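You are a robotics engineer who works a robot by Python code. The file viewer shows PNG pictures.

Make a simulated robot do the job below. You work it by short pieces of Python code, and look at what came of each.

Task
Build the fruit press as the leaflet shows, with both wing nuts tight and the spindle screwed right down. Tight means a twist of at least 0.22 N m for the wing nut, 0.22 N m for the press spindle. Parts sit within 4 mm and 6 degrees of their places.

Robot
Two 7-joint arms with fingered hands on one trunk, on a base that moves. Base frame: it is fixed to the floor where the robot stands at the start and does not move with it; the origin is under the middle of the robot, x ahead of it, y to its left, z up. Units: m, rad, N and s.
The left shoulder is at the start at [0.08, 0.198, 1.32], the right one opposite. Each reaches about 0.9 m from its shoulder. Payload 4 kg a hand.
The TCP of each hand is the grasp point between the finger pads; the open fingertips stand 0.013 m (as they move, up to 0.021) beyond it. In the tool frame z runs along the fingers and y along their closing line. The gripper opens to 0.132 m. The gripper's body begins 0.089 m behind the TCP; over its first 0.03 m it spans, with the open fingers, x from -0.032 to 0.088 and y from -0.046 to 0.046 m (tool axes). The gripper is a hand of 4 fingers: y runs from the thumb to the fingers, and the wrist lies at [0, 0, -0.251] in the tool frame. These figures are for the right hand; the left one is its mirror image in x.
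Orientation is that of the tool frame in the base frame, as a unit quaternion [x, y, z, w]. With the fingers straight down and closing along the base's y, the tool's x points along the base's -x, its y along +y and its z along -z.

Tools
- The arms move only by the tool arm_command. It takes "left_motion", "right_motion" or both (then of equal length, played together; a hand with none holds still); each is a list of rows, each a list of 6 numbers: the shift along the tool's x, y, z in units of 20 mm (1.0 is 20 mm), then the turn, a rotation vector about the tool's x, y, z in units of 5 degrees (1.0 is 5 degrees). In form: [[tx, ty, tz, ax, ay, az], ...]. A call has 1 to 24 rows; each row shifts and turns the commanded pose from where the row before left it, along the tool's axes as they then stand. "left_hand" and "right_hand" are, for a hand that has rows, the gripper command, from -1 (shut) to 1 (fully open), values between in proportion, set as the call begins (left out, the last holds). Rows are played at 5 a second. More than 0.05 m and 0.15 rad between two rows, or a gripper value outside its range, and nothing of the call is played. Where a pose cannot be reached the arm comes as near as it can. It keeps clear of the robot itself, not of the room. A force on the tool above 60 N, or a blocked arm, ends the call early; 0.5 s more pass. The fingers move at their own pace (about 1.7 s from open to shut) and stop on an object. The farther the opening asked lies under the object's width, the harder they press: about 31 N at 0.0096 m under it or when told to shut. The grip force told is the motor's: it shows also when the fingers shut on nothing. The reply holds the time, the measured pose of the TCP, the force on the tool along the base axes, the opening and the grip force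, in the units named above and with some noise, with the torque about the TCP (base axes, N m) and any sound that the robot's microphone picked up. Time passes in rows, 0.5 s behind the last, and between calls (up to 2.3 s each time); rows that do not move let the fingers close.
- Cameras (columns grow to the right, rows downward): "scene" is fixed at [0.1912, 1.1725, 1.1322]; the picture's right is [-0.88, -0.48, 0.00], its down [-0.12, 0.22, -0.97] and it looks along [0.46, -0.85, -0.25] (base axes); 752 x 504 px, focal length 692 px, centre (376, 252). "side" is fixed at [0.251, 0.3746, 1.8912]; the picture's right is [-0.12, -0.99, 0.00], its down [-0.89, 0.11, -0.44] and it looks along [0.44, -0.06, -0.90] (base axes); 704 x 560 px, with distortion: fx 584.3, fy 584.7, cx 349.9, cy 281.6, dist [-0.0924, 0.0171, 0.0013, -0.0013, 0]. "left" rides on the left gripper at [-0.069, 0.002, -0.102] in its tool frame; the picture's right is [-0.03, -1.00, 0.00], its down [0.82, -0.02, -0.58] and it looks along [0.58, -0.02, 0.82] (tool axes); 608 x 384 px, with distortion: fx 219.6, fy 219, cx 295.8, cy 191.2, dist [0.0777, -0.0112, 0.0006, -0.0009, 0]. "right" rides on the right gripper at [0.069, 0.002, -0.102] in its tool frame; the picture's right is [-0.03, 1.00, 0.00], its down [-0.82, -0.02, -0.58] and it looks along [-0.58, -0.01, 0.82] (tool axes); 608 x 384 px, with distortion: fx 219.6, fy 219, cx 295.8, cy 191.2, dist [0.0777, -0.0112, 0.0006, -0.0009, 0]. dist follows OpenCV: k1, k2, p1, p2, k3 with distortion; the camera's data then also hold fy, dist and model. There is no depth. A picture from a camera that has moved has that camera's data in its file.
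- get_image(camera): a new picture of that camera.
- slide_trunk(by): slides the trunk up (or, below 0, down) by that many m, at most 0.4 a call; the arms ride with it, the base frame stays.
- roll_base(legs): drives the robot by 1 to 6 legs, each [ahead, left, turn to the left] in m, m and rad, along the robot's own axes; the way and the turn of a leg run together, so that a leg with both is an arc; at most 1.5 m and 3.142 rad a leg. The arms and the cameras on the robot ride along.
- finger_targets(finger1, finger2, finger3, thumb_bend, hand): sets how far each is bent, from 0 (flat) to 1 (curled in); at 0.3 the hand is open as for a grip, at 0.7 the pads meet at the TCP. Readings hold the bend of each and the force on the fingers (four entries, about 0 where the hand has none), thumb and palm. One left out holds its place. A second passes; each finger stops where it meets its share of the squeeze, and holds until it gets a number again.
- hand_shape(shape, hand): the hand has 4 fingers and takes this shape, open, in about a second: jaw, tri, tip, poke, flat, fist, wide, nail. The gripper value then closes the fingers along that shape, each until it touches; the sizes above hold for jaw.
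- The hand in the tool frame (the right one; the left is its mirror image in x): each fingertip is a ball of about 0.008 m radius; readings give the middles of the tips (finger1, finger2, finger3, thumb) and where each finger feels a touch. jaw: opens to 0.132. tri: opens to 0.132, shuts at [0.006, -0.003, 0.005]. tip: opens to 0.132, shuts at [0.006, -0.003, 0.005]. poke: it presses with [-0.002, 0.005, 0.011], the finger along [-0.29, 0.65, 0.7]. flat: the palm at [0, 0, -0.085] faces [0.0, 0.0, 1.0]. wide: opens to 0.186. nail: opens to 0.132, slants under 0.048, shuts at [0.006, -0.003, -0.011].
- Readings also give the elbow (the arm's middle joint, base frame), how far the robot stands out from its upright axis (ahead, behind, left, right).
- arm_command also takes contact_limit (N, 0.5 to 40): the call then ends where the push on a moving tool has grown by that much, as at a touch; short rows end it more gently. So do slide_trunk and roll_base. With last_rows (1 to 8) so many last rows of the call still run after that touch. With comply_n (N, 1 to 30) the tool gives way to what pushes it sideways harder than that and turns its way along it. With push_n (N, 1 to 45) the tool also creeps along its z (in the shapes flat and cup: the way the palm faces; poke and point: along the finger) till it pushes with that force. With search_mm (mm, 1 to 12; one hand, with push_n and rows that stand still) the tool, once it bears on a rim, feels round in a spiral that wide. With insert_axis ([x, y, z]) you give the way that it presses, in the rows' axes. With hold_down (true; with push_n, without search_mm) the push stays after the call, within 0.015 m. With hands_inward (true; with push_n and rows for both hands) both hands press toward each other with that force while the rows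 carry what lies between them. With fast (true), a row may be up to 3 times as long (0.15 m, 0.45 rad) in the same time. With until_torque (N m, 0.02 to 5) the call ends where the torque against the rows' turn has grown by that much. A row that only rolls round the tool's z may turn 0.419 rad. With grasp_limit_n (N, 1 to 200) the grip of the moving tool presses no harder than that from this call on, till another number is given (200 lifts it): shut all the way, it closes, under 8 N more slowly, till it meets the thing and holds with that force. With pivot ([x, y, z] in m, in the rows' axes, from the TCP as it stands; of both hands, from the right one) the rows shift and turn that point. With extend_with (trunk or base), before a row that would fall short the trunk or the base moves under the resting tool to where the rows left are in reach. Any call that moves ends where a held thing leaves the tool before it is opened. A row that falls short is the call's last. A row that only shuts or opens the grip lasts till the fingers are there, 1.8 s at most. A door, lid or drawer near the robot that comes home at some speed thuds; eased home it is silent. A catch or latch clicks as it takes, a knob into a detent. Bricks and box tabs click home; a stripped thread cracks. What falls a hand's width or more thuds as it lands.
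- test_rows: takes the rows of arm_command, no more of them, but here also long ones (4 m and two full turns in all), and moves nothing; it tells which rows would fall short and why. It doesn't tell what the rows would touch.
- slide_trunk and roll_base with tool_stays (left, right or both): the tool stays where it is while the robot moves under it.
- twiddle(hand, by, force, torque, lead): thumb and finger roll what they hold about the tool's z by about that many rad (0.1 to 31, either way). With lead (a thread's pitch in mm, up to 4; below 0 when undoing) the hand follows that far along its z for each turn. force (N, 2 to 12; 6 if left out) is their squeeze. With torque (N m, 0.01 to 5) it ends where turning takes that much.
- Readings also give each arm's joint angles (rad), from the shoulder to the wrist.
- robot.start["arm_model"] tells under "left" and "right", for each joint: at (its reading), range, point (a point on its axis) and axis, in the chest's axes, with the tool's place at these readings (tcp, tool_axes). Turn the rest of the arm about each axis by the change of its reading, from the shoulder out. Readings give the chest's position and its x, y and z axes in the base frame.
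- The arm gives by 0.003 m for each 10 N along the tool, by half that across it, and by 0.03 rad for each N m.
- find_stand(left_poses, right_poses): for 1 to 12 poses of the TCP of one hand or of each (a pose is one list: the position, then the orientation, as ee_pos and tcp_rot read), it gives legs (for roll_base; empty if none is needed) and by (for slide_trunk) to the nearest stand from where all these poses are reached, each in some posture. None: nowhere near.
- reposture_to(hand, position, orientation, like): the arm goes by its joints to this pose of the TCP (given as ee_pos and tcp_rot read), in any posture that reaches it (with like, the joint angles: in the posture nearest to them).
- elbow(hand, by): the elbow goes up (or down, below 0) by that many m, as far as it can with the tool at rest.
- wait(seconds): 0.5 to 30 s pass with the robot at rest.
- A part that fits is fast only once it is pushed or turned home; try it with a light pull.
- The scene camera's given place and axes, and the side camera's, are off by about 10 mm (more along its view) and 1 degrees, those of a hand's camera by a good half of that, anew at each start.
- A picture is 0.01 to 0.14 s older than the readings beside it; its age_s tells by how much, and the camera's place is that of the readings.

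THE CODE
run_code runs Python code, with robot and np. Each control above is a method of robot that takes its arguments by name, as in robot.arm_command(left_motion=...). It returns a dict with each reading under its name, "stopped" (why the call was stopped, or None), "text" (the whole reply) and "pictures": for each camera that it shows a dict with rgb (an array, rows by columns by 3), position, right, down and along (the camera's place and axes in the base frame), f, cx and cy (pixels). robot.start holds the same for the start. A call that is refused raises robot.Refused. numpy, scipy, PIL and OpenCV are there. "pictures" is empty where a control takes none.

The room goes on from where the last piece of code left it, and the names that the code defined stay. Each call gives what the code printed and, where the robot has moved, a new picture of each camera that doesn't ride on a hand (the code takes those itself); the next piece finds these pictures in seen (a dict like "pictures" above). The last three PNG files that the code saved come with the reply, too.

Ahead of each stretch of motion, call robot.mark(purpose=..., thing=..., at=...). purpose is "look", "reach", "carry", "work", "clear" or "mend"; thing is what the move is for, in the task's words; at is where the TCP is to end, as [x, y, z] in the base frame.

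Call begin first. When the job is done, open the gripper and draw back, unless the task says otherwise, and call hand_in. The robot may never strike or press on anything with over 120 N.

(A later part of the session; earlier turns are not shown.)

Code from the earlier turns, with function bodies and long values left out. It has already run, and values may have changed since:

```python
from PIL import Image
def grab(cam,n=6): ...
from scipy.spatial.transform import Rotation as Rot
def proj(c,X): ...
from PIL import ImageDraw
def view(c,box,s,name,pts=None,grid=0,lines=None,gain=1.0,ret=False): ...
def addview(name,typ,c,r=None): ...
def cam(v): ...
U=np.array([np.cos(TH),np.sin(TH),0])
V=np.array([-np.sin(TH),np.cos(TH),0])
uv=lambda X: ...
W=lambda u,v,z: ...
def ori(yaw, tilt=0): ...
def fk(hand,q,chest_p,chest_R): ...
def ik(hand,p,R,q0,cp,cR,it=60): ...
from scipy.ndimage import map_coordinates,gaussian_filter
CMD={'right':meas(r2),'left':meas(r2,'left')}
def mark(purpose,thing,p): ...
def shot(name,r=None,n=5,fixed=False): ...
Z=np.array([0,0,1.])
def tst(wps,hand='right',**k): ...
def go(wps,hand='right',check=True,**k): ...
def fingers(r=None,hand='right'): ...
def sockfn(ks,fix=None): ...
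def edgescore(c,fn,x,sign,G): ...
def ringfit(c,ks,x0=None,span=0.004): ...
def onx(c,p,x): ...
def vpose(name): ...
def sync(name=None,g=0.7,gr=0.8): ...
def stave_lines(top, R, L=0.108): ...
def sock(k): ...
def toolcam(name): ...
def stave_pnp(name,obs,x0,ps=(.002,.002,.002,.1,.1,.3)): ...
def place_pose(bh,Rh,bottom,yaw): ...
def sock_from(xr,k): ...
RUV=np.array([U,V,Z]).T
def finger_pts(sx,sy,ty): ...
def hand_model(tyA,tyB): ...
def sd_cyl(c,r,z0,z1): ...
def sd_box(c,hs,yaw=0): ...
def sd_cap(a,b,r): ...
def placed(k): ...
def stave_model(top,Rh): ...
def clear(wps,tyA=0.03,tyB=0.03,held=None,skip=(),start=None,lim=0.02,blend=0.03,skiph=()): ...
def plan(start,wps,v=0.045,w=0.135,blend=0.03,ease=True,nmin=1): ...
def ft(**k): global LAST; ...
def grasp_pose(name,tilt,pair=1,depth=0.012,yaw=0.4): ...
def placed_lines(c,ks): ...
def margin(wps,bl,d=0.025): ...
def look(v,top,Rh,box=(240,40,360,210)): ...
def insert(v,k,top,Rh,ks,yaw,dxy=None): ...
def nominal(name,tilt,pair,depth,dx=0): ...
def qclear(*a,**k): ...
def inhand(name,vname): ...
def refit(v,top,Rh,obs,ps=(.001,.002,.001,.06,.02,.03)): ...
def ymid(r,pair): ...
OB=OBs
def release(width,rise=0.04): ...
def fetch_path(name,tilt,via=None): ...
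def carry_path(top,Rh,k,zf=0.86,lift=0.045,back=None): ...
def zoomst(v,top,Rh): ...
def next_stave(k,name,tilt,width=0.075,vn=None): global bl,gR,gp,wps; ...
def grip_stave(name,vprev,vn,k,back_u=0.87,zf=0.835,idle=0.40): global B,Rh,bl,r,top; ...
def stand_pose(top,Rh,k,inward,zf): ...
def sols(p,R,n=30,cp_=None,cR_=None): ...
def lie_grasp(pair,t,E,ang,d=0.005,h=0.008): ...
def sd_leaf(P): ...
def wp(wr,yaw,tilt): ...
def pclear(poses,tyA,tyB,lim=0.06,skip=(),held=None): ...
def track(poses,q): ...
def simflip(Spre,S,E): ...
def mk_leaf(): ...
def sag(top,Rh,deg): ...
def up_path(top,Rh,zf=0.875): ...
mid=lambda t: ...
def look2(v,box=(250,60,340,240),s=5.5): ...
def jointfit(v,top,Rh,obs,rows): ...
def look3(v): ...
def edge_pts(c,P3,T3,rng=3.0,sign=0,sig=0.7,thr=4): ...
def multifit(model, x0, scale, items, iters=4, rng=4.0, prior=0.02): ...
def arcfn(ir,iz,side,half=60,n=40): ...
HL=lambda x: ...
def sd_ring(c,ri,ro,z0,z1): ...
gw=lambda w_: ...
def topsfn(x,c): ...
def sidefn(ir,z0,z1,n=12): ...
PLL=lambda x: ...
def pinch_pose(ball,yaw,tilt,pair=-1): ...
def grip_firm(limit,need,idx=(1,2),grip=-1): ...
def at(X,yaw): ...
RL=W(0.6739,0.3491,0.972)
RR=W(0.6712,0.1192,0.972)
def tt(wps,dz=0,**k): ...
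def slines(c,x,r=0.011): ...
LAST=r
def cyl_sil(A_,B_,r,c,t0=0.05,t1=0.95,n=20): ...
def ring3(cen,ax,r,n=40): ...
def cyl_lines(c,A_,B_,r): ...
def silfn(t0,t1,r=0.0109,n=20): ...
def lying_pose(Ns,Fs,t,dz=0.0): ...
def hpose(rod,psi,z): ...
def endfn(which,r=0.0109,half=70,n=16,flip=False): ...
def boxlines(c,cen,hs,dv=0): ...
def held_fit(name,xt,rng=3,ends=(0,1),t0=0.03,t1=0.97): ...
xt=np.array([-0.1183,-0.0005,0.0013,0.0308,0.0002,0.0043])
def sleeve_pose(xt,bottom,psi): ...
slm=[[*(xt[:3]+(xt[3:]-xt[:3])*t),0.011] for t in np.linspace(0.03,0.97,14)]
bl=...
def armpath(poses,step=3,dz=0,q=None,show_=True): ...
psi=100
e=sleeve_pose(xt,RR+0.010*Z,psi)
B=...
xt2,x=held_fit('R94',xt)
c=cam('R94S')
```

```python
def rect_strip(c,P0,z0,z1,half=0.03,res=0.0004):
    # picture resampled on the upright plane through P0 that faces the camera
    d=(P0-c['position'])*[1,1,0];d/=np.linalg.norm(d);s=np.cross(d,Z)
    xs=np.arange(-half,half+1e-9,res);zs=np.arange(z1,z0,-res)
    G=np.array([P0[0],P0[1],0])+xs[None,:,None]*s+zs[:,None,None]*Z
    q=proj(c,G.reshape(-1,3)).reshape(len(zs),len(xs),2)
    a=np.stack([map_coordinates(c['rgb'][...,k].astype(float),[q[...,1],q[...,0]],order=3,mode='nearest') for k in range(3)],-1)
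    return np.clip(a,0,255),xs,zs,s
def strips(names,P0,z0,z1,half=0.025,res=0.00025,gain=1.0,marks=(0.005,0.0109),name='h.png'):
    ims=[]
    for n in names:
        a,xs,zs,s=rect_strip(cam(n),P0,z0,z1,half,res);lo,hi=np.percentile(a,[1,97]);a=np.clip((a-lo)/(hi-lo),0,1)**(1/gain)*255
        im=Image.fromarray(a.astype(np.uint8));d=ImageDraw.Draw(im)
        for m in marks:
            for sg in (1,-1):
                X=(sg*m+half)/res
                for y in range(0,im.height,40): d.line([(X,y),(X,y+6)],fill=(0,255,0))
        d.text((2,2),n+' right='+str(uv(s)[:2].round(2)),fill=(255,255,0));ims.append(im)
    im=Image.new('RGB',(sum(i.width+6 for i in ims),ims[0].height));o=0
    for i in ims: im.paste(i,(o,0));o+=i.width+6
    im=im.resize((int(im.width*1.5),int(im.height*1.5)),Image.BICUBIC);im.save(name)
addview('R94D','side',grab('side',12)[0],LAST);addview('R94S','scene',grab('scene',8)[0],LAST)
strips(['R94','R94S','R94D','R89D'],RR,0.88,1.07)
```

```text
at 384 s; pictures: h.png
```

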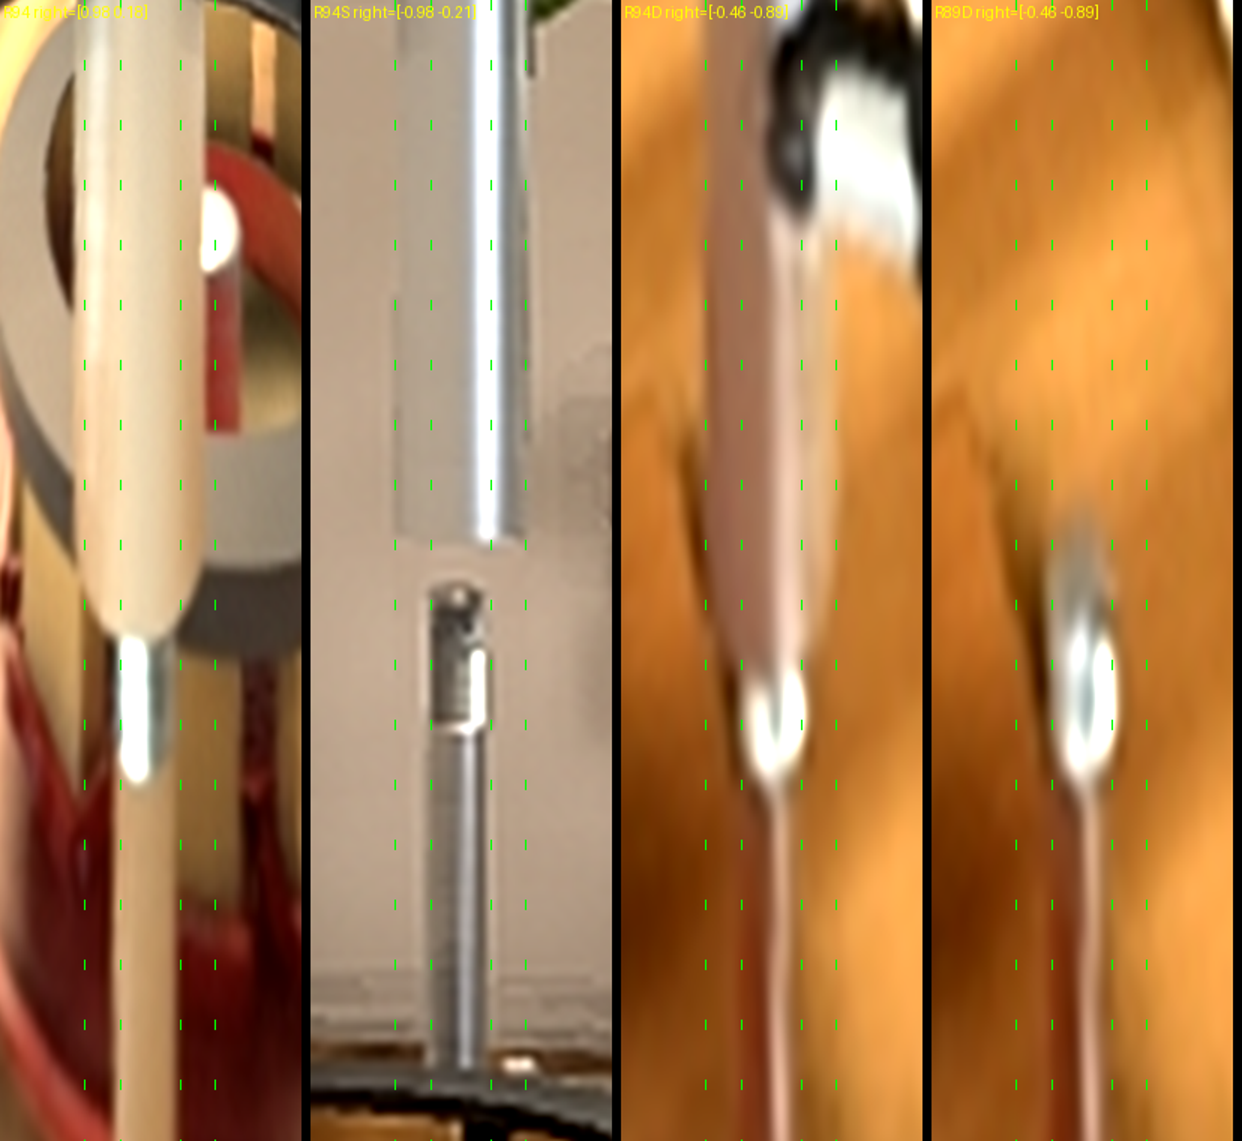

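```python
pc,Rc_=CMD['right'];d=0.001*U
r=go([(pc+d-0.005*Z,Rc_),(pc+d-0.035*Z,Rc_)],v=0.012,blend=0.002,contact_limit=2.5);fingers()
c=shot('R95',fixed=True)
strips(['R95','R95S','R95D'],RR,0.88,1.07)
```

```text
t 386.3 stop None uvz [0.672  0.1184 1.0655] F [1.0, -0.6, 0.1] T [-0.01, -0.02, 0.03] w 0.0176 g 18.5 q [0.651, -0.646, 1.147, 1.234, 2.199, -1.906, 0.775]
  err mm [-0.8  2.9  0.2] deg [-0.21  0.1  -0.06] {"right joints allow a turn about the tool's z of": [0.873, -3.84]}
  bend [0.66, 0.66, 0.66, 0.65] forces [16.1, 16.1, 16.1, 0.0, 15.9, 0.1] tips [[0.0184, 0.0156, 0.0044], [-0.0181, 0.0145, 0.0057], [-0.0179, -0.0156, 0.0039], [0.0185, -0.0147, 0.004]] touch [[0.0181, 0.0099, 0.0052], [-0.0186, 0.0092, 0.0041], [-0.018, -0.0099, 0.0036], [0.0181, -0.009, 0.0041]]
at 386 s; pictures: scene, side, h.png
```

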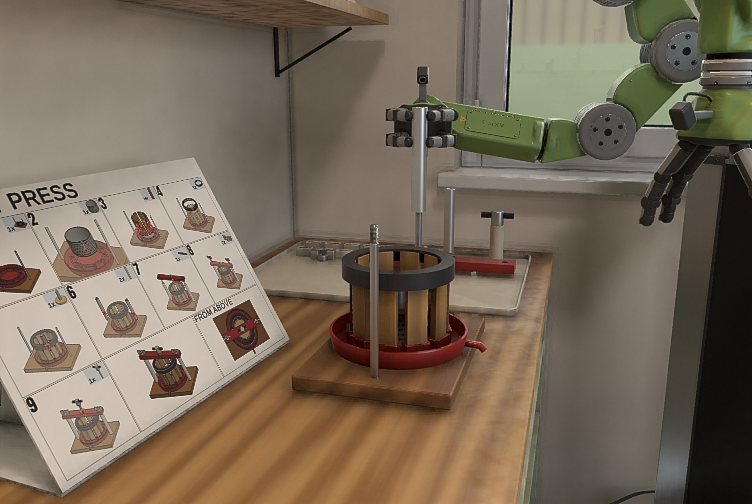

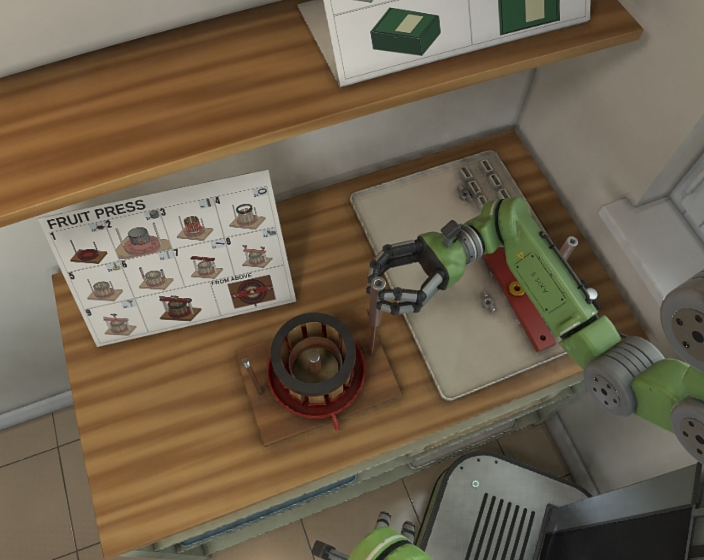

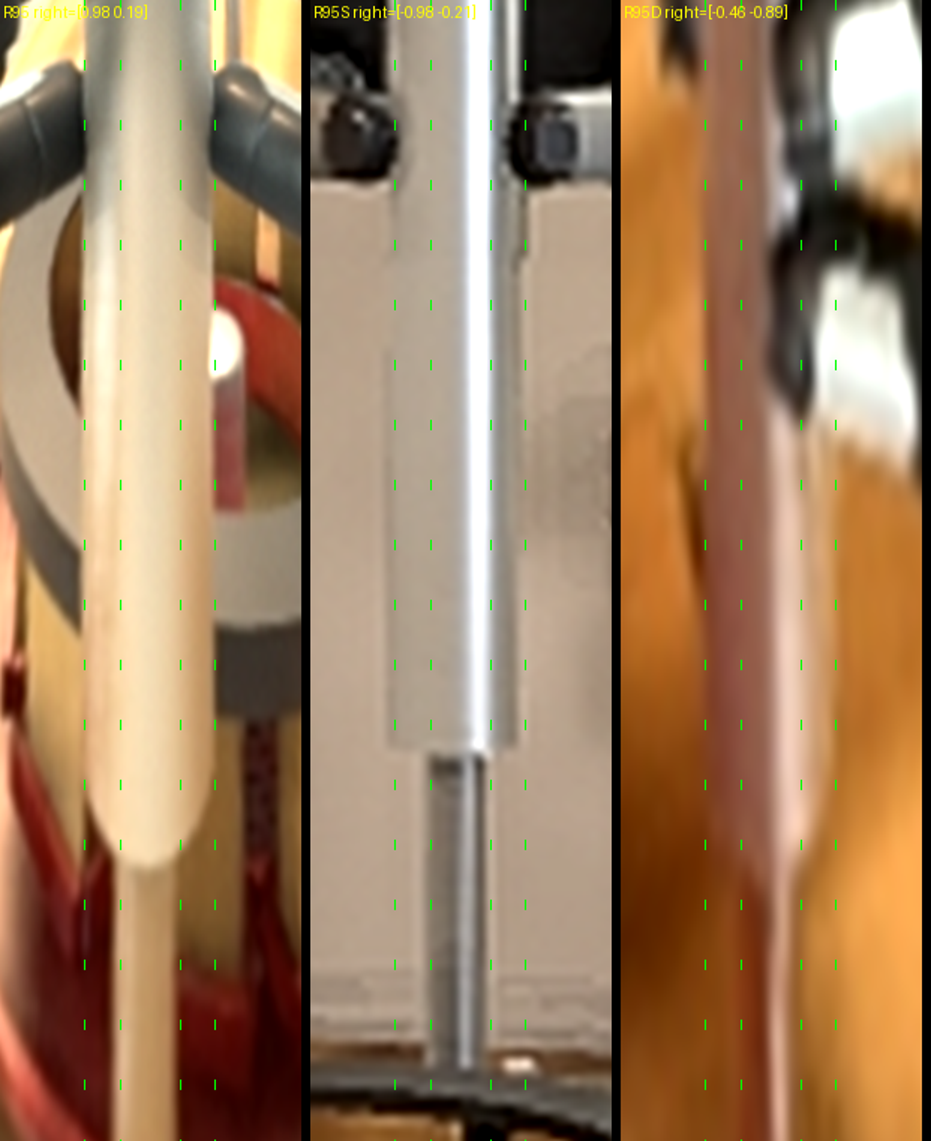

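```python
pc,Rc_=CMD['right']
Rn=Rot.from_rotvec(U*np.radians(0.3)).as_matrix()@Rc_
r=go([(pc-0.06*Z-0.0007*V-0.0003*U,Rn),(np.r_[(pc-0.0007*V-0.0003*U)[:2],0.8965],Rn)],v=0.03,blend=0.002,contact_limit=5);fingers()
c=shot('R96',fixed=True)
view(c,(150,100,450,384),3,'h.png',gain=1.3)
```

```text
t 393.8 stop stopped in row 9 (right hand): the force on the tool changed by as much as was asked; the commanded pose now lies on the row's line, as far along as the tool got uvz [0.6731 0.1156 0.9005] F [-1.1, 1.3, -0.1] T [-0.06, 0.03, -0.01] w 0.0177 g 18.0 q [0.656, -0.386, 0.78, 0.894, 2.218, -1.927, 0.335]
  err mm [ 0.6  0.7 -0. ] deg [ 0.06 -0.15  0.19] {"right joints allow a turn about the tool's z of": [2.967, -3.316]}
  bend [0.66, 0.66, 0.66, 0.65] forces [15.7, 15.9, 16.1, 0.1, 15.8, 0.0] tips [[0.0184, 0.0156, 0.0044], [-0.0171, 0.0156, 0.0039], [-0.0179, -0.0156, 0.0039], [0.0185, -0.0147, 0.004]] touch [[0.0183, 0.0095, 0.0049], [-0.0178, 0.01, 0.0048], [-0.018, -0.0101, 0.0036], [0.0178, -0.0099, 0.0039]]
at 394 s; pictures: scene, side, h.png
```

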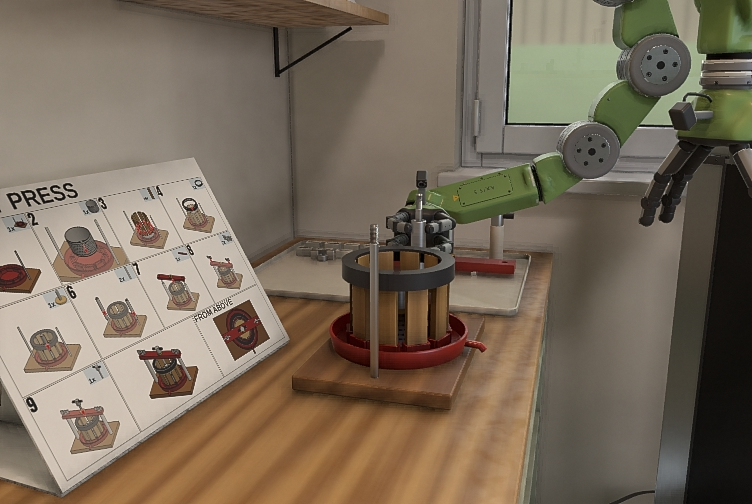

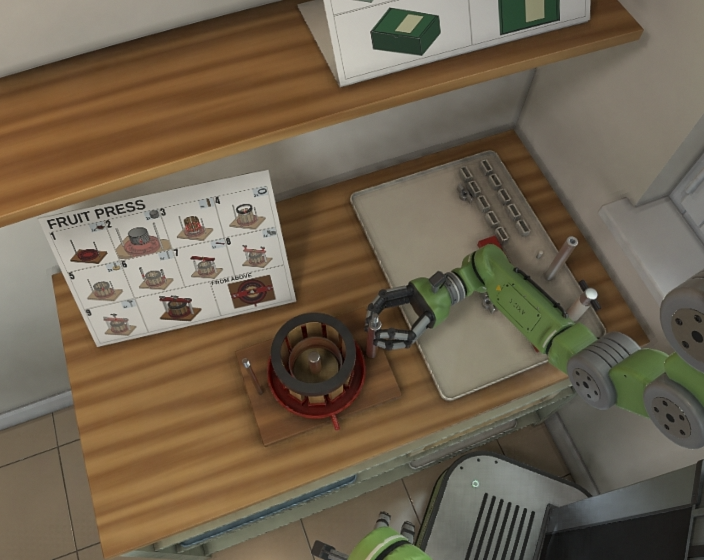

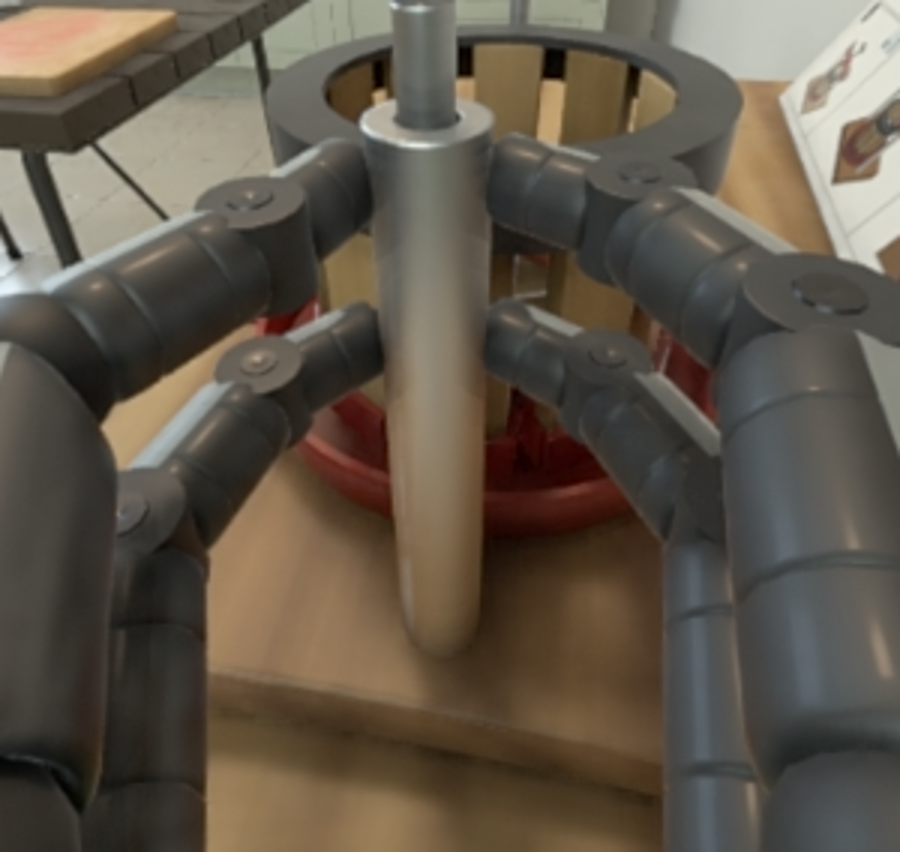

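```python
OB['slR']=sd_cyl(uv(RR)[:2],0.011,0.78,0.931)
S2=W(0.7023,-0.3120,0.9138)
def lev(P,psi,back=0.0):
    R=ori(psi-180,-90);return P-(0.005+back)*R[:,2],R
def wr(u,v,z,psi):
    R=ori(psi-180,-90);return W(u,v,z)+0.251*R[:,2],R
pc,Rc_=CMD['right']
for ps in (-60,-75,-90):
    g=lev(S2-0.027*Z,ps)
    A=[(pc-0.03*Rc_[:,2],Rc_),wr(0.70,-0.17,0.90,70),wr(0.68,-0.12,0.90,20),wr(0.66,-0.04,0.895,-30),lev(S2-0.027*Z,ps+10,0.06),lev(S2-0.027*Z,ps,0.025),g]
    print(ps,tt(A));print('  ',pclear(plan(CMD['right'],A),0.022,0.022,lim=0.04))
    for pl in (40,55,70):
        e=lev(RL+(0.010+0.122)*Z,pl)
        B=[(g[0]+0.05*Z,g[1]),wr(0.66,-0.04,0.98,-30),wr(0.64,0.02,1.06,10),(e[0]+0.02*Z+0.04*U-0.04*V,ori(pl-190,-90)),e]
        print('    ',pl,tt(A+B),'|',tt(A+B+[(e[0]-0.15*Z,e[1])]))
for pl in (20,30,40,50,55,60,70):
    for z in (0.96,0.95,0.94,0.93):
        P=RL.copy();P[2]=z;o=pclear([lev(P,pl)],0.022,0.022,lim=0.03,skip=('rodL',));print(pl,z,o[:2])
```

```text
-60 row 10, 11, 12, 13, 14, 15, 16, 17, 18, 19, 20, 21 (row 10: joint 5 at its end (1 is at the shoulder); short by 0.02 m and 0.122 rad; another posture of the arm reaches the last pose; with extend_with the robot looks for a place f
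   [(-3.0, 'spindle', 'fingerB+1', 1.0), (3.3, 'sleeve2', 'fingerA+1', 1.0), (7.1, 'slR', 'fingerB-1', 0.0), (13.1, 'rodR', 'fingerB-1', 0.0), (37.8, 'beam', 'box', 0.96)]
     40 row 5, 6, 7, 8, 9, 10, 11, 12, 13, 14 (row 5: joint 5 at its end (1 is at the shoulder); short by 0.031 m and 0.227 rad; another posture of the arm reaches the last pose; with extend_with the robot looks for a place from which the | row 5, 6, 7, 8, 9, 10, 11, 12, 13, 14 (row 5: joint 5 at its end (1 is at the shoulder); short by 0.026 m and 0.175 rad; another posture of the arm reaches the last pose; with extend_with the robot looks for a place from which the
     55 row 5, 6, 7, 8, 9, 10, 11, 12, 13, 14 (row 5: joint 5 at its end (1 is at the shoulder); short by 0.031 m and 0.227 rad; another posture of the arm reaches the last pose; with extend_with the robot looks for a place from which the | row 5, 6, 7, 8, 9, 10, 11, 12, 13, 14 (row 5: joint 5 at its end (1 is at the shoulder); short by 0.026 m and 0.175 rad; another posture of the arm reaches the last pose; with extend_with the robot looks for a place from which the
     70 row 5, 6, 7, 8, 9, 10, 11, 12, 13, 16, 17, 18 (row 5: joint 5 at its end (1 is at the shoulder); short by 0.032 m and 0.227 rad; another posture of the arm reaches the last pose; with extend_with the robot looks for a place from w | row 5, 6, 7, 8, 9, 10, 11, 12, 13, 14, 16, 17, 18 (row 5: joint 5 at its end (1 is at the shoulder); short by 0.026 m and 0.175 rad; another posture of the arm reaches the last pose; with extend_with the robot looks for a place fr
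-75 row 9, 10, 11, 12, 13, 14, 15, 16, 17, 18, 19, 20 (row 9: joint 5 at its end (1 is at the shoulder); short by 0.004 m and 0.017 rad; another posture of the arm reaches the last pose; with extend_with the robot looks for a place fr
   [(3.3, 'sleeve2', 'fingerB+1', 1.0), (7.0, 'slR', 'fingerB-1', 0.0), (11.8, 'spindle', 'fingerB+1', 1.0), (13.0, 'rodR', 'fingerB-1', 0.0), (37.8, 'beam', 'box', 1.0)]
     40 row 5, 6, 7, 8, 9, 10, 11, 12, 13, 14 (row 5: joint 5 at its end (1 is at the shoulder); short by 0.032 m and 0.227 rad; another posture of the arm reaches the last pose; with extend_with the robot looks for a place from which the | row 5, 6, 7, 8, 9, 10, 11, 12, 13, 14 (row 5: joint 5 at its end (1 is at the shoulder); short by 0.026 m and 0.175 rad; another posture of the arm reaches the last pose; with extend_with the robot looks for a place from which the
     55 row 5, 6, 7, 8, 9, 10, 11, 12, 13, 14 (row 5: joint 5 at its end (1 is at the shoulder); short by 0.032 m and 0.227 rad; another posture of the arm reaches the last pose; with extend_with the robot looks for a place from which the | row 5, 6, 7, 8, 9, 10, 11, 12, 13, 14 (row 5: joint 5 at its end (1 is at the shoulder); short by 0.026 m and 0.175 rad; another posture of the arm reaches the last pose; with extend_with the robot looks for a place from which the
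     70 row 5, 6, 7, 8, 9, 10, 11, 12, 13, 14, 16, 17, 18 (row 5: joint 5 at its end (1 is at the shoulder); short by 0.033 m and 0.244 rad; another posture of the arm reaches the last pose; with extend_with the robot looks for a place fr | row 5, 6, 7, 8, 9, 10, 11, 12, 13, 14, 16, 17, 18 (row 5: joint 5 at its end (1 is at the shoulder); short by 0.026 m and 0.175 rad; another posture of the arm reaches the last pose; with extend_with the robot looks for a place fr
-90 row 10, 11, 12, 13, 14, 15, 16, 17, 18, 19, 20, 21 (row 10: joint 5 at its end (1 is at the shoulder); short by 0.028 m and 0.209 rad; another posture of the arm reaches the last pose; with extend_with the robot looks for a place 
   [(3.3, 'sleeve2', 'fingerA+1', 1.0), (6.9, 'slR', 'fingerB-1', 0.0), (12.9, 'rodR', 'fingerB-1', 0.0), (23.5, 'spindle', 'fingerB+1', 1.0), (37.8, 'beam', 'box', 1.0)]
     40 row 5, 6, 7, 8, 9, 10, 11, 12, 13, 14, 15, 16 (row 5: joint 5 at its end (1 is at the shoulder); short by 0.033 m and 0.244 rad; another posture of the arm reaches the last pose; with extend_with the robot looks for a place from w | row 5, 6, 7, 8, 9, 10, 11, 12, 13, 14, 15, 16 (row 5: joint 5 at its end (1 is at the shoulder); short by 0.028 m and 0.192 rad; another posture of the arm reaches the last pose; with extend_with the robot looks for a place from w
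     55 row 5, 6, 7, 8, 9, 10, 11, 12, 13, 14, 15 (row 5: joint 5 at its end (1 is at the shoulder); short by 0.033 m and 0.244 rad; another posture of the arm reaches the last pose; with extend_with the robot looks for a place from which | row 5, 6, 7, 8, 9, 10, 11, 12, 13, 14, 15, 16 (row 5: joint 5 at its end (1 is at the shoulder); short by 0.028 m and 0.192 rad; another posture of the arm reaches the last pose; with extend_with the robot looks for a place from w
     70 row 5, 6, 7, 8, 9, 10, 11, 12, 13, 14, 15, 17, 18, 19 (row 5: joint 5 at its end (1 is at the shoulder); short by 0.033 m and 0.244 rad; another posture of the arm reaches the last pose; with extend_with the robot looks for a plac | row 5, 6, 7, 8, 9, 10, 11, 12, 13, 14, 15, 17, 18, 19 (row 5: joint 5 at its end (1 is at the shoulder); short by 0.026 m and 0.192 rad; another posture of the arm reaches the last pose; with extend_with the robot looks for a plac
20 0.96 [(27.4, 'hoop', 'palm', 0.0)]
20 0.95 [(18.0, 'hoop', 'fingerB+1', 0.0), (22.5, 's1', 'fingerB+1', 0.0)]
20 0.94 [(8.0, 'hoop', 'fingerB+1', 0.0), (12.5, 's1', 'fingerB+1', 0.0)]
20 0.93 [(-2.0, 'hoop', 'fingerB+1', 0.0), (2.5, 's1', 'fingerB+1', 0.0)]
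30 0.96 [(22.5, 'hoop', 'palm', 0.0), (28.0, 's2', 'palm', 0.0)]
30 0.95 [(12.5, 'hoop', 'palm', 0.0), (18.3, 's2', 'palm', 0.0)]
30 0.94 [(2.5, 'hoop', 'palm', 0.0), (9.0, 's2', 'palm', 0.0)]
30 0.93 [(-7.4, 'hoop', 'palm', 0.0), (1.1, 's2', 'palm', 0.0)]
40 0.96 [(12.4, 'hoop', 'box', 0.0), (21.2, 's2', 'box', 0.0)]
40 0.95 [(6.2, 'hoop', 'box', 0.0), (15.4, 's2', 'box', 0.0)]
40 0.94 [(2.5, 'hoop', 'palm', 0.0), (7.0, 's2', 'palm', 0.0)]
40 0.93 [(-7.5, 'hoop', 'palm', 0.0), (-3.0, 's2', 'palm', 0.0)]
50 0.96 [(6.5, 'hoop', 'box', 0.0), (11.6, 's2', 'box', 0.0)]
50 0.95 [(-3.5, 'hoop', 'box', 0.0), (2.0, 's2', 'box', 0.0)]
50 0.94 [(-13.5, 'hoop', 'box', 0.0), (-5.5, 's2', 'box', 0.0)]
50 0.93 [(-14.2, 'hoop', 'box', 0.0), (-5.9, 's2', 'box', 0.0)]
55 0.96 [(6.5, 'hoop', 'box', 0.0), (11.0, 's2', 'box', 0.0)]
55 0.95 [(-3.5, 'hoop', 'box', 0.0), (1.0, 's2', 'box', 0.0)]
55 0.94 [(-13.5, 'hoop', 'box', 0.0), (-9.0, 's2', 'box', 0.0)]
55 0.93 [(-16.6, 'hoop', 'box', 0.0), (-14.9, 's2', 'box', 0.0)]
60 0.96 [(6.5, 'hoop', 'box', 0.0), (11.0, 's2', 'box', 0.0)]
60 0.95 [(-3.5, 'hoop', 'box', 0.0), (1.0, 's2', 'box', 0.0)]
60 0.94 [(-13.5, 'hoop', 'box', 0.0), (-9.0, 's2', 'box', 0.0)]
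60 0.93 [(-18.5, 'hoop', 'box', 0.0), (-13.6, 's2', 'box', 0.0)]
70 0.96 [(7.4, 'hoop', 'box', 0.0), (12.4, 's3', 'box', 0.0)]
70 0.95 [(-1.6, 'hoop', 'box', 0.0), (3.5, 's3', 'box', 0.0)]
70 0.94 [(-5.4, 'hoop', 'box', 0.0), (-2.7, 's3', 'box', 0.0)]
70 0.93 [(-7.5, 'hoop', 'palm', 0.0), (-3.0, 's2', 'palm', 0.0)]
at 394 s; pictures: scene, side
```

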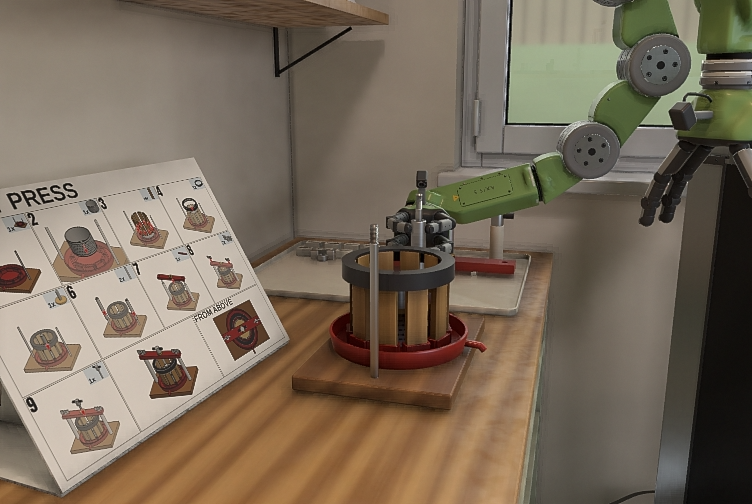

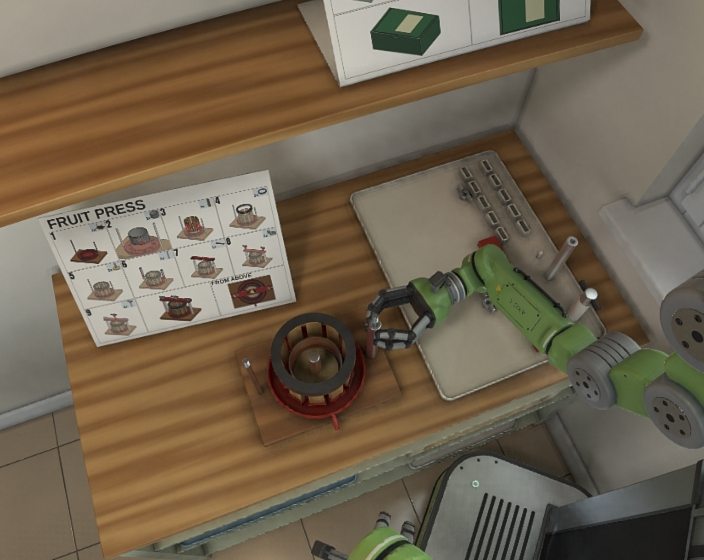

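```python
pc,Rc_=CMD['right'];mark('work','sleeve',pc-0.007*Z)
r=go([(pc-0.007*Z,Rc_)],v=0.003,hold=4,grip=-1,grasp_limit_n=3.5);fingers()
c=shot('R97');xt3,x=held_fit('R97',xt+np.array([0.003,0,0,0.003,0,0]),rng=4)
```

```text
t 395.9 stop None uvz [0.6725 0.1173 0.8964] F [0.8, 0.1, 3.1] T [0.0, 0.01, -0.04] w 0.0189 g 3.8 q [0.651, -0.368, 0.763, 0.878, 2.218, -1.922, 0.312]
  err mm [-0.   2.4  2.9] deg [ 0.12 -0.2  -0.11] {'right_mean force': [0.31, -0.26, 4.35], "right joints allow a turn about the tool's z of": [2.967, -3.316]}
  bend [0.65, 0.65, 0.65, 0.64] forces [3.2, 2.8, 2.7, 0.1, 3.2, 0.0] tips [[0.018, 0.0171, 0.0041], [-0.0175, 0.0154, 0.0054], [-0.0185, -0.0173, 0.0053], [0.0189, -0.0163, 0.0036]] touch [[0.018, 0.0101, 0.0057], [-0.0178, 0.0099, 0.0065], [-0.0181, -0.0104, 0.0055], [0.019, -0.0096, 0.0046]]
[('R97', 76, 0.31), ('R97', 4, 0.21), ('R97', 16, 0.46)]
L 0.1545 tool [-0.1184 -0.001   0.0008  0.036   0.      0.0045]
at 396 s; pictures: scene, side
```

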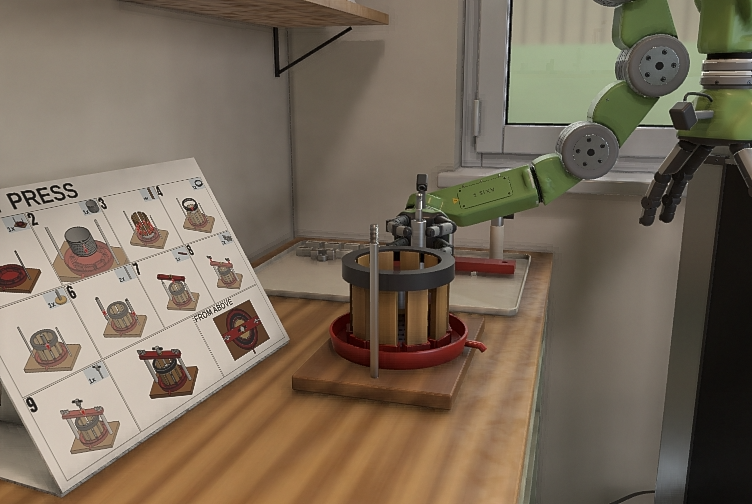

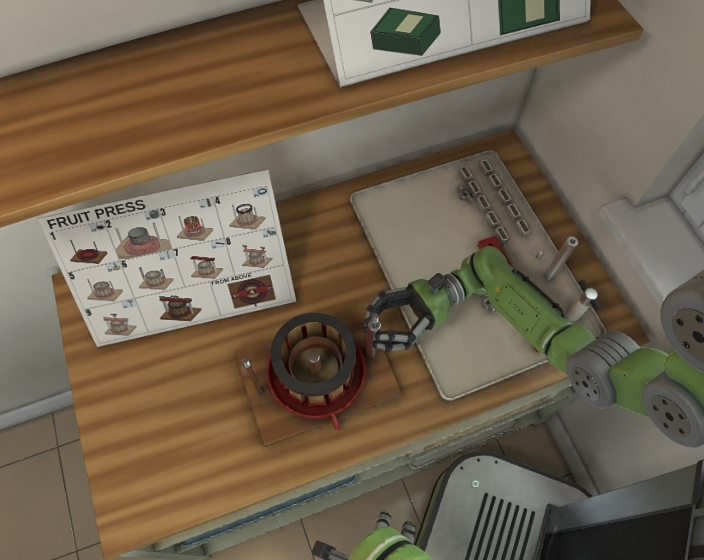

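```python
ims=[view(cam(n),(230,110,350,340),4,None,gain=1.3,ret=True,grid=20) for n in ('R96','R97')]
im=Image.new('RGB',(sum(i.width for i in ims),ims[0].height));im.paste(ims[0],(0,0));im.paste(ims[1],(ims[0].width,0));im.save('h.png')
ims=[view(cam(n+'S') if n=='R96' else grab('scene',4)[0],(400,180,440,250),10,None,gain=1.2,ret=True,grid=10) for n in ('R96','R97')]
im=Image.new('RGB',(sum(i.width for i in ims),ims[0].height));im.paste(ims[0],(0,0));im.paste(ims[1],(ims[0].width,0));im.save('s.png')
```

```text
at 396 s; pictures: h.png, s.png
```

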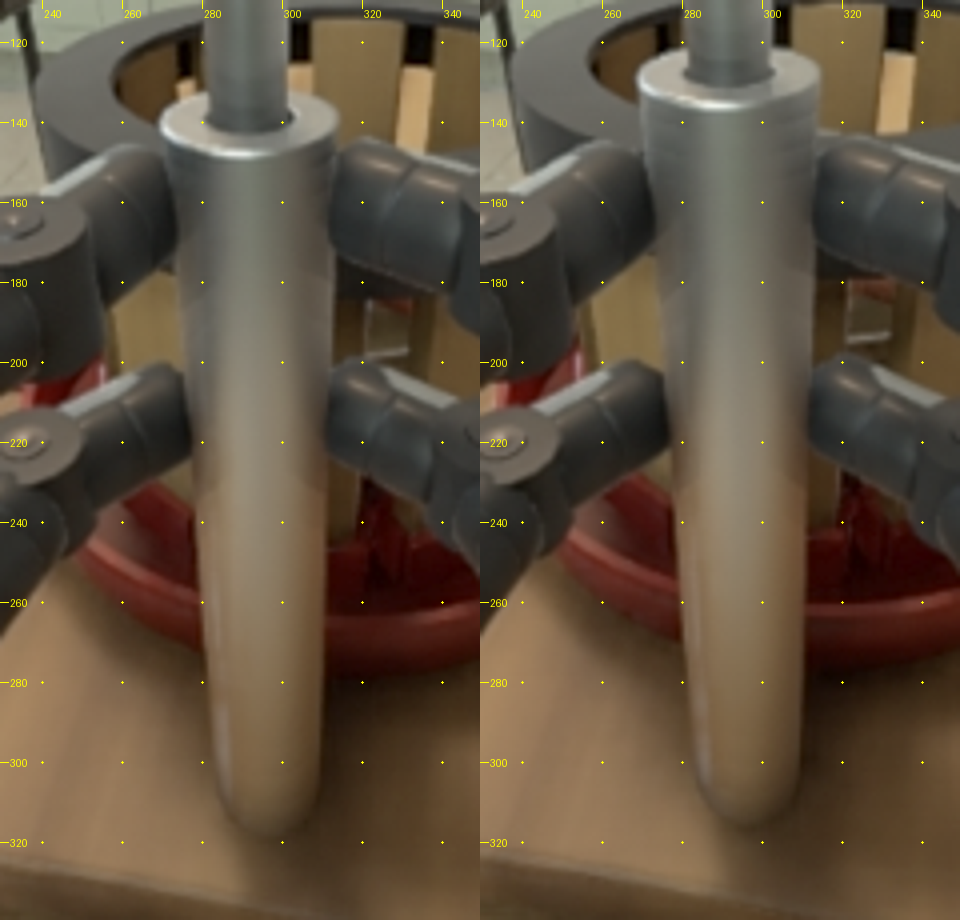

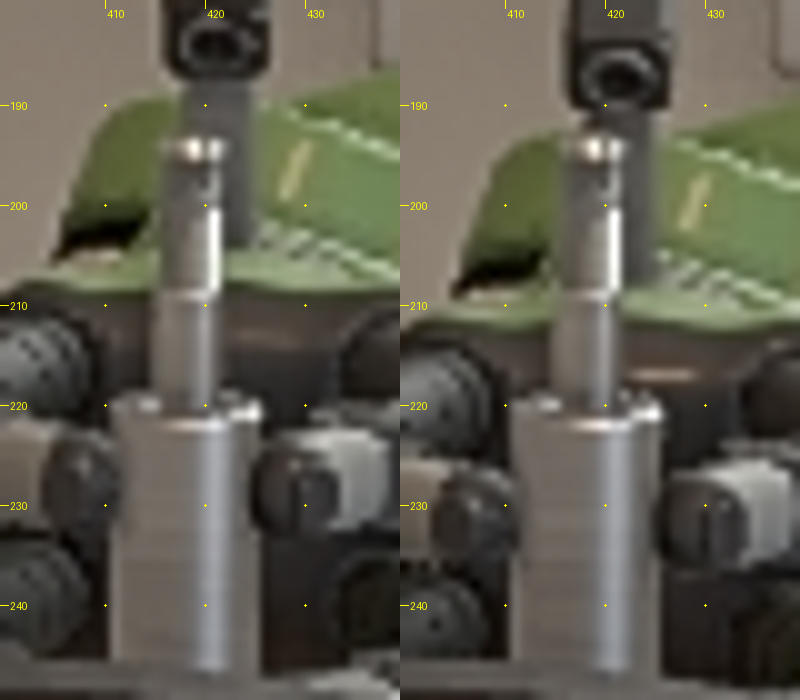

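```python
pc,Rc_=CMD['right']
for yw in (-22.5,22.5):
    gp,gR=pinch_pose(S2-0.016*Z,yw,0,+1)
    A=[(pc-0.035*Rc_[:,2]+0.006*Z,Rc_),(W(0.70,-0.02,0.93),ori(-68,-62)),(W(0.718,-0.20,0.96),ori(yw-15,-18)),(gp+0.052*Z,gR),(gp+0.028*Z,gR)]
    blA=[0.015,0.05,0.05,0.015]
    print(yw,tst(A+[(gp,gR)],blend=blA+[0]));print(pclear(plan(CMD['right'],A+[(gp,gR)],blend=blA+[0]),0.023,0.023,lim=0.05))
    for yl in (-22.5,0,22.5):
        e=pinch_pose(RL+(0.010+0.134)*Z,yl,0,+1)
        B=[(gp+0.05*Z,gR),(W(0.765,-0.17,0.965),gR),(W(0.77,0.08,1.03),e[1]),(W(0.745,0.22,1.10),e[1]),(e[0]+0.012*Z,e[1]),e]
        print('   ',yl,tt(A+B),tt(A+B+[(e[0]-0.203*Z,e[1])]))
```

```text
-22.5 row 9, 10, 11, 12, 13, 14, 15 (row 9: joint 3, 6 at its end (1 is at the shoulder); short by 0.013 m and 0.052 rad; another posture of the arm reaches the last pose; with extend_with the robot looks for a place from which the rows are in reach)
[(4.2, 'sleeve2', 'fingerA-1', 0.95), (7.6, 'slR', 'fingerB-1', 0.0), (9.4, 'sill', 'fingerB-1', 1.0), (13.6, 'rodR', 'fingerB-1', 0.0), (44.7, 'shelf', 'wrist', 0.63), (45.1, 'hoop', 'fingerB+1', 0.0), (49.1, 'nut1', 'wrist', 0.0), (49.3, 'beam', 'wrist', 0.05)]
    -22.5 row 4, 5, 6, 7, 8, 9 (row 4: joint 3, 6 at its end (1 is at the shoulder); short by 0.078 m and 0.384 rad; another posture of the arm reaches the last pose; with extend_with the robot looks for a place from which the rows are in r row 4, 5, 6, 7, 8, 9 (row 4: joint 3, 6 at its end (1 is at the shoulder); short by 0.071 m and 0.349 rad; another posture of the arm reaches the last pose; with extend_with the robot looks for a place from which the rows are in r
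    0 row 4, 5, 6, 7, 8, 9 (row 4: joint 3, 6 at its end (1 is at the shoulder); short by 0.08 m and 0.384 rad; another posture of the arm reaches the last pose; with extend_with the robot looks for a place from which the rows are in re row 4, 5, 6, 7, 8, 9 (row 4: joint 3, 6 at its end (1 is at the shoulder); short by 0.073 m and 0.367 rad; another posture of the arm reaches the last pose; with extend_with the robot looks for a place from which the rows are in r
    22.5 row 4, 5, 6, 7, 8, 9, 10 (row 4: joint 3, 6 at its end (1 is at the shoulder); short by 0.069 m and 0.349 rad; another posture of the arm reaches the last pose; with extend_with the robot looks for a place from which the rows are  row 4, 5, 6, 7, 8, 9, 10 (row 4: joint 3, 6 at its end (1 is at the shoulder); short by 0.075 m and 0.367 rad; another posture of the arm reaches the last pose; with extend_with the robot looks for a place from which the rows are 
22.5 row 9, 10, 11, 12, 13, 14, 15, 16, 17, 18, 19, 20, 21 (row 9: joint 3, 6 at its end (1 is at the shoulder); short by 0.003 m and 0.017 rad; another posture of the arm reaches the last pose; with extend_with the robot looks for a place from which the rows are in reach)
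[(4.2, 'sleeve2', 'fingerA-1', 0.96), (7.7, 'slR', 'fingerB-1', 0.0), (13.7, 'rodR', 'fingerB-1', 0.0), (22.6, 'sill', 'fingerA-1', 1.0), (26.6, 'shelf', 'wrist', 0.65), (45.4, 'hoop', 'fingerB+1', 0.0), (49.2, 'nut1', 'wrist', 0.0), (49.9, 'beam', 'wrist', 0.04)]
    -22.5 row 4, 5, 6, 7, 8, 9, 10, 11 (row 4: joint 3, 6 at its end (1 is at the shoulder); short by 0.04 m and 0.314 rad; another posture of the arm reaches the last pose; with extend_with the robot looks for a place from which the rows a row 4, 5, 6, 7, 8, 9, 10, 11 (row 4: joint 3, 6 at its end (1 is at the shoulder); short by 0.042 m and 0.332 rad; another posture of the arm reaches the last pose; with extend_with the robot looks for a place from which the rows 
    0 row 4, 5, 6, 7, 8, 9, 10, 11 (row 4: joint 3, 6 at its end (1 is at the shoulder); short by 0.04 m and 0.314 rad; another posture of the arm reaches the last pose; with extend_with the robot looks for a place from which the rows a row 4, 5, 6, 7, 8, 9, 10, 11 (row 4: joint 3, 6 at its end (1 is at the shoulder); short by 0.042 m and 0.332 rad; another posture of the arm reaches the last pose; with extend_with the robot looks for a place from which the rows 
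    22.5 row 4, 5, 6, 7, 8, 9, 10, 11 (row 4: joint 3, 6 at its end (1 is at the shoulder); short by 0.041 m and 0.332 rad; another posture of the arm reaches the last pose; with extend_with the robot looks for a place from which the rows  row 4, 5, 6, 7, 8, 9, 10, 11 (row 4: joint 3, 6 at its end (1 is at the shoulder); short by 0.038 m and 0.297 rad; another posture of the arm reaches the last pose; with extend_with the robot looks for a place from which the rows
at 396 s; pictures: scene, side
```

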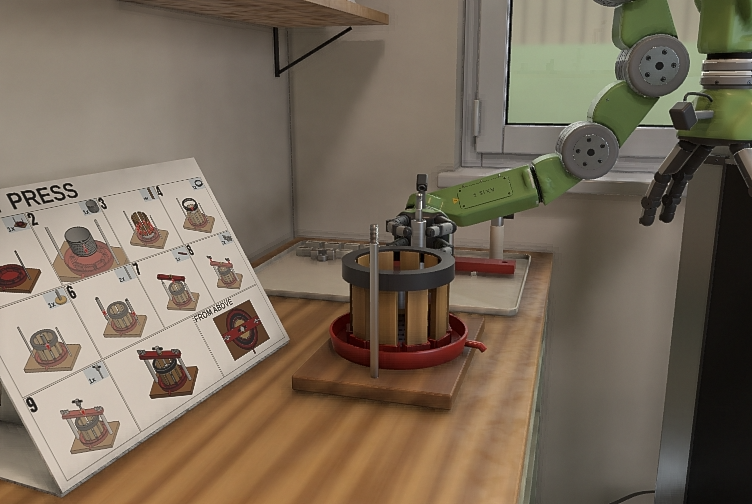

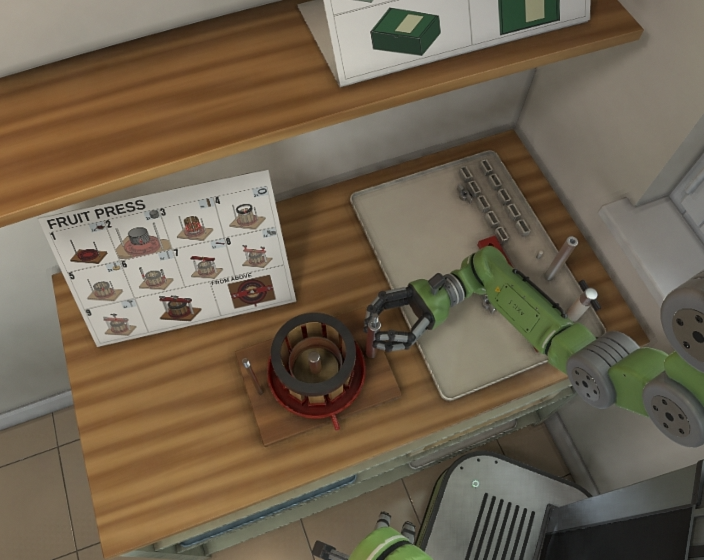

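```python
def s2path(yw,tl,lift=0.04):
    gp,gR=pinch_pose(S2-0.016*Z,yw,tl,+1)
    A=[(pc-0.035*Rc_[:,2]+0.006*Z,Rc_),(W(0.72,-0.02,0.925),ori(-60,-62)),(W(0.745,-0.20,0.945),ori(yw-15,tl-14)),(gp+0.042*Z,gR),(gp+0.028*Z,gR)]
    return gp,gR,A
for yw,tl in ((22.5,-10),(22.5,-15),(22.5,-20),(-22.5,-10),(-22.5,-15),(67.5,-15)):
    gp,gR,A=s2path(yw,tl)
    t=tst(A+[(gp,gR)],blend=blA+[0]);print(yw,tl,t and t[:130]);print('    ',pclear(plan(CMD['right'],A+[(gp,gR)],blend=blA+[0]),0.023,0.023,lim=0.04))
    if t: continue
    for yl in (22.5,-22.5,-45,-90):
        e=pinch_pose(RL+(0.010+0.134)*Z,yl,tl,+1)
        B=[(gp+0.04*Z,gR),(W(0.745,-0.17,0.95),gR),(W(0.76,0.08,1.0),ori((yw+yl)/2,tl)),(W(0.75,0.22,1.09),e[1]),(e[0]+0.012*Z,e[1]),e]
        t1=tt(A+B);t2=tt(A+B+[(e[0]-0.203*Z,e[1])])
        print('      ',yl,t1 and t1[:120],'|',t2 and t2[:120],pclear(plan((gp,gR),B),0.016,0.016,lim=0.03,skip=('sleeve2',)))
```

```text
22.5 -10 row 9, 10, 11, 12, 13, 14, 15, 16, 17, 18, 19, 20 (row 9: joint 4, 6 at its end (1 is at the shoulder); short by 0.008 m and 0.052
     [(4.2, 'sleeve2', 'fingerA-1', 0.95), (7.6, 'slR', 'fingerB-1', 0.0), (13.6, 'rodR', 'fingerB-1', 0.0), (25.7, 'sill', 'fingerA-1', 1.0), (26.1, 'shelf', 'wrist', 0.73)]
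22.5 -15 row 9, 10, 11, 12, 13, 14, 15, 16, 17, 18, 19 (row 9: joint 4, 6 at its end (1 is at the shoulder); short by 0.018 m and 0.122 rad
     [(4.2, 'sleeve2', 'fingerA-1', 0.95), (7.9, 'slR', 'fingerB-1', 0.0), (14.0, 'rodR', 'fingerB-1', 0.0), (27.1, 'sill', 'fingerA-1', 1.0), (27.7, 'shelf', 'wrist', 0.76)]
22.5 -20 row 9, 10, 11, 12, 13, 14, 15, 16, 17, 18, 19 (row 9: joint 4, 6 at its end (1 is at the shoulder); short by 0.019 m and 0.14 rad;
     [(4.2, 'sleeve2', 'fingerA-1', 0.95), (7.8, 'slR', 'fingerB-1', 0.0), (13.8, 'rodR', 'fingerB-1', 0.0), (28.5, 'sill', 'fingerA-1', 1.0), (33.4, 'shelf', 'wrist', 0.81)]
-22.5 -10 row 10, 11, 12, 13, 14, 15, 16 (row 10: joint 3, 4, 6 at its end (1 is at the shoulder); short by 0.005 m and 0.017 rad; another p
     [(4.2, 'sleeve2', 'fingerA-1', 0.94), (4.9, 'sill', 'fingerB-1', 1.0), (7.4, 'slR', 'fingerB-1', 0.0), (13.5, 'rodR', 'fingerB-1', 0.0), (32.7, 'shelf', 'wrist', 0.67)]
-22.5 -15 row 10, 11, 12, 13, 14, 15 (row 10: joint 4, 6 at its end (1 is at the shoulder); short by 0.035 m and 0.122 rad; another posture 
     [(3.5, 'sill', 'fingerB-1', 1.0), (4.2, 'sleeve2', 'fingerA-1', 0.94), (7.7, 'slR', 'fingerB-1', 0.0), (13.7, 'rodR', 'fingerB-1', 0.0), (33.1, 'shelf', 'wrist', 0.71)]
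67.5 -15 row 5, 6, 7, 8, 9, 10, 11, 12, 13, 14, 15 (row 5: joint 4, 6 at its end (1 is at the shoulder); short by 0.02 m and 0.244 rad; ano
     [(4.3, 'sleeve2', 'fingerA-1', 0.96), (7.7, 'slR', 'fingerB-1', 0.0), (13.7, 'rodR', 'fingerB-1', 0.0)]
at 396 s; pictures: scene, side
```

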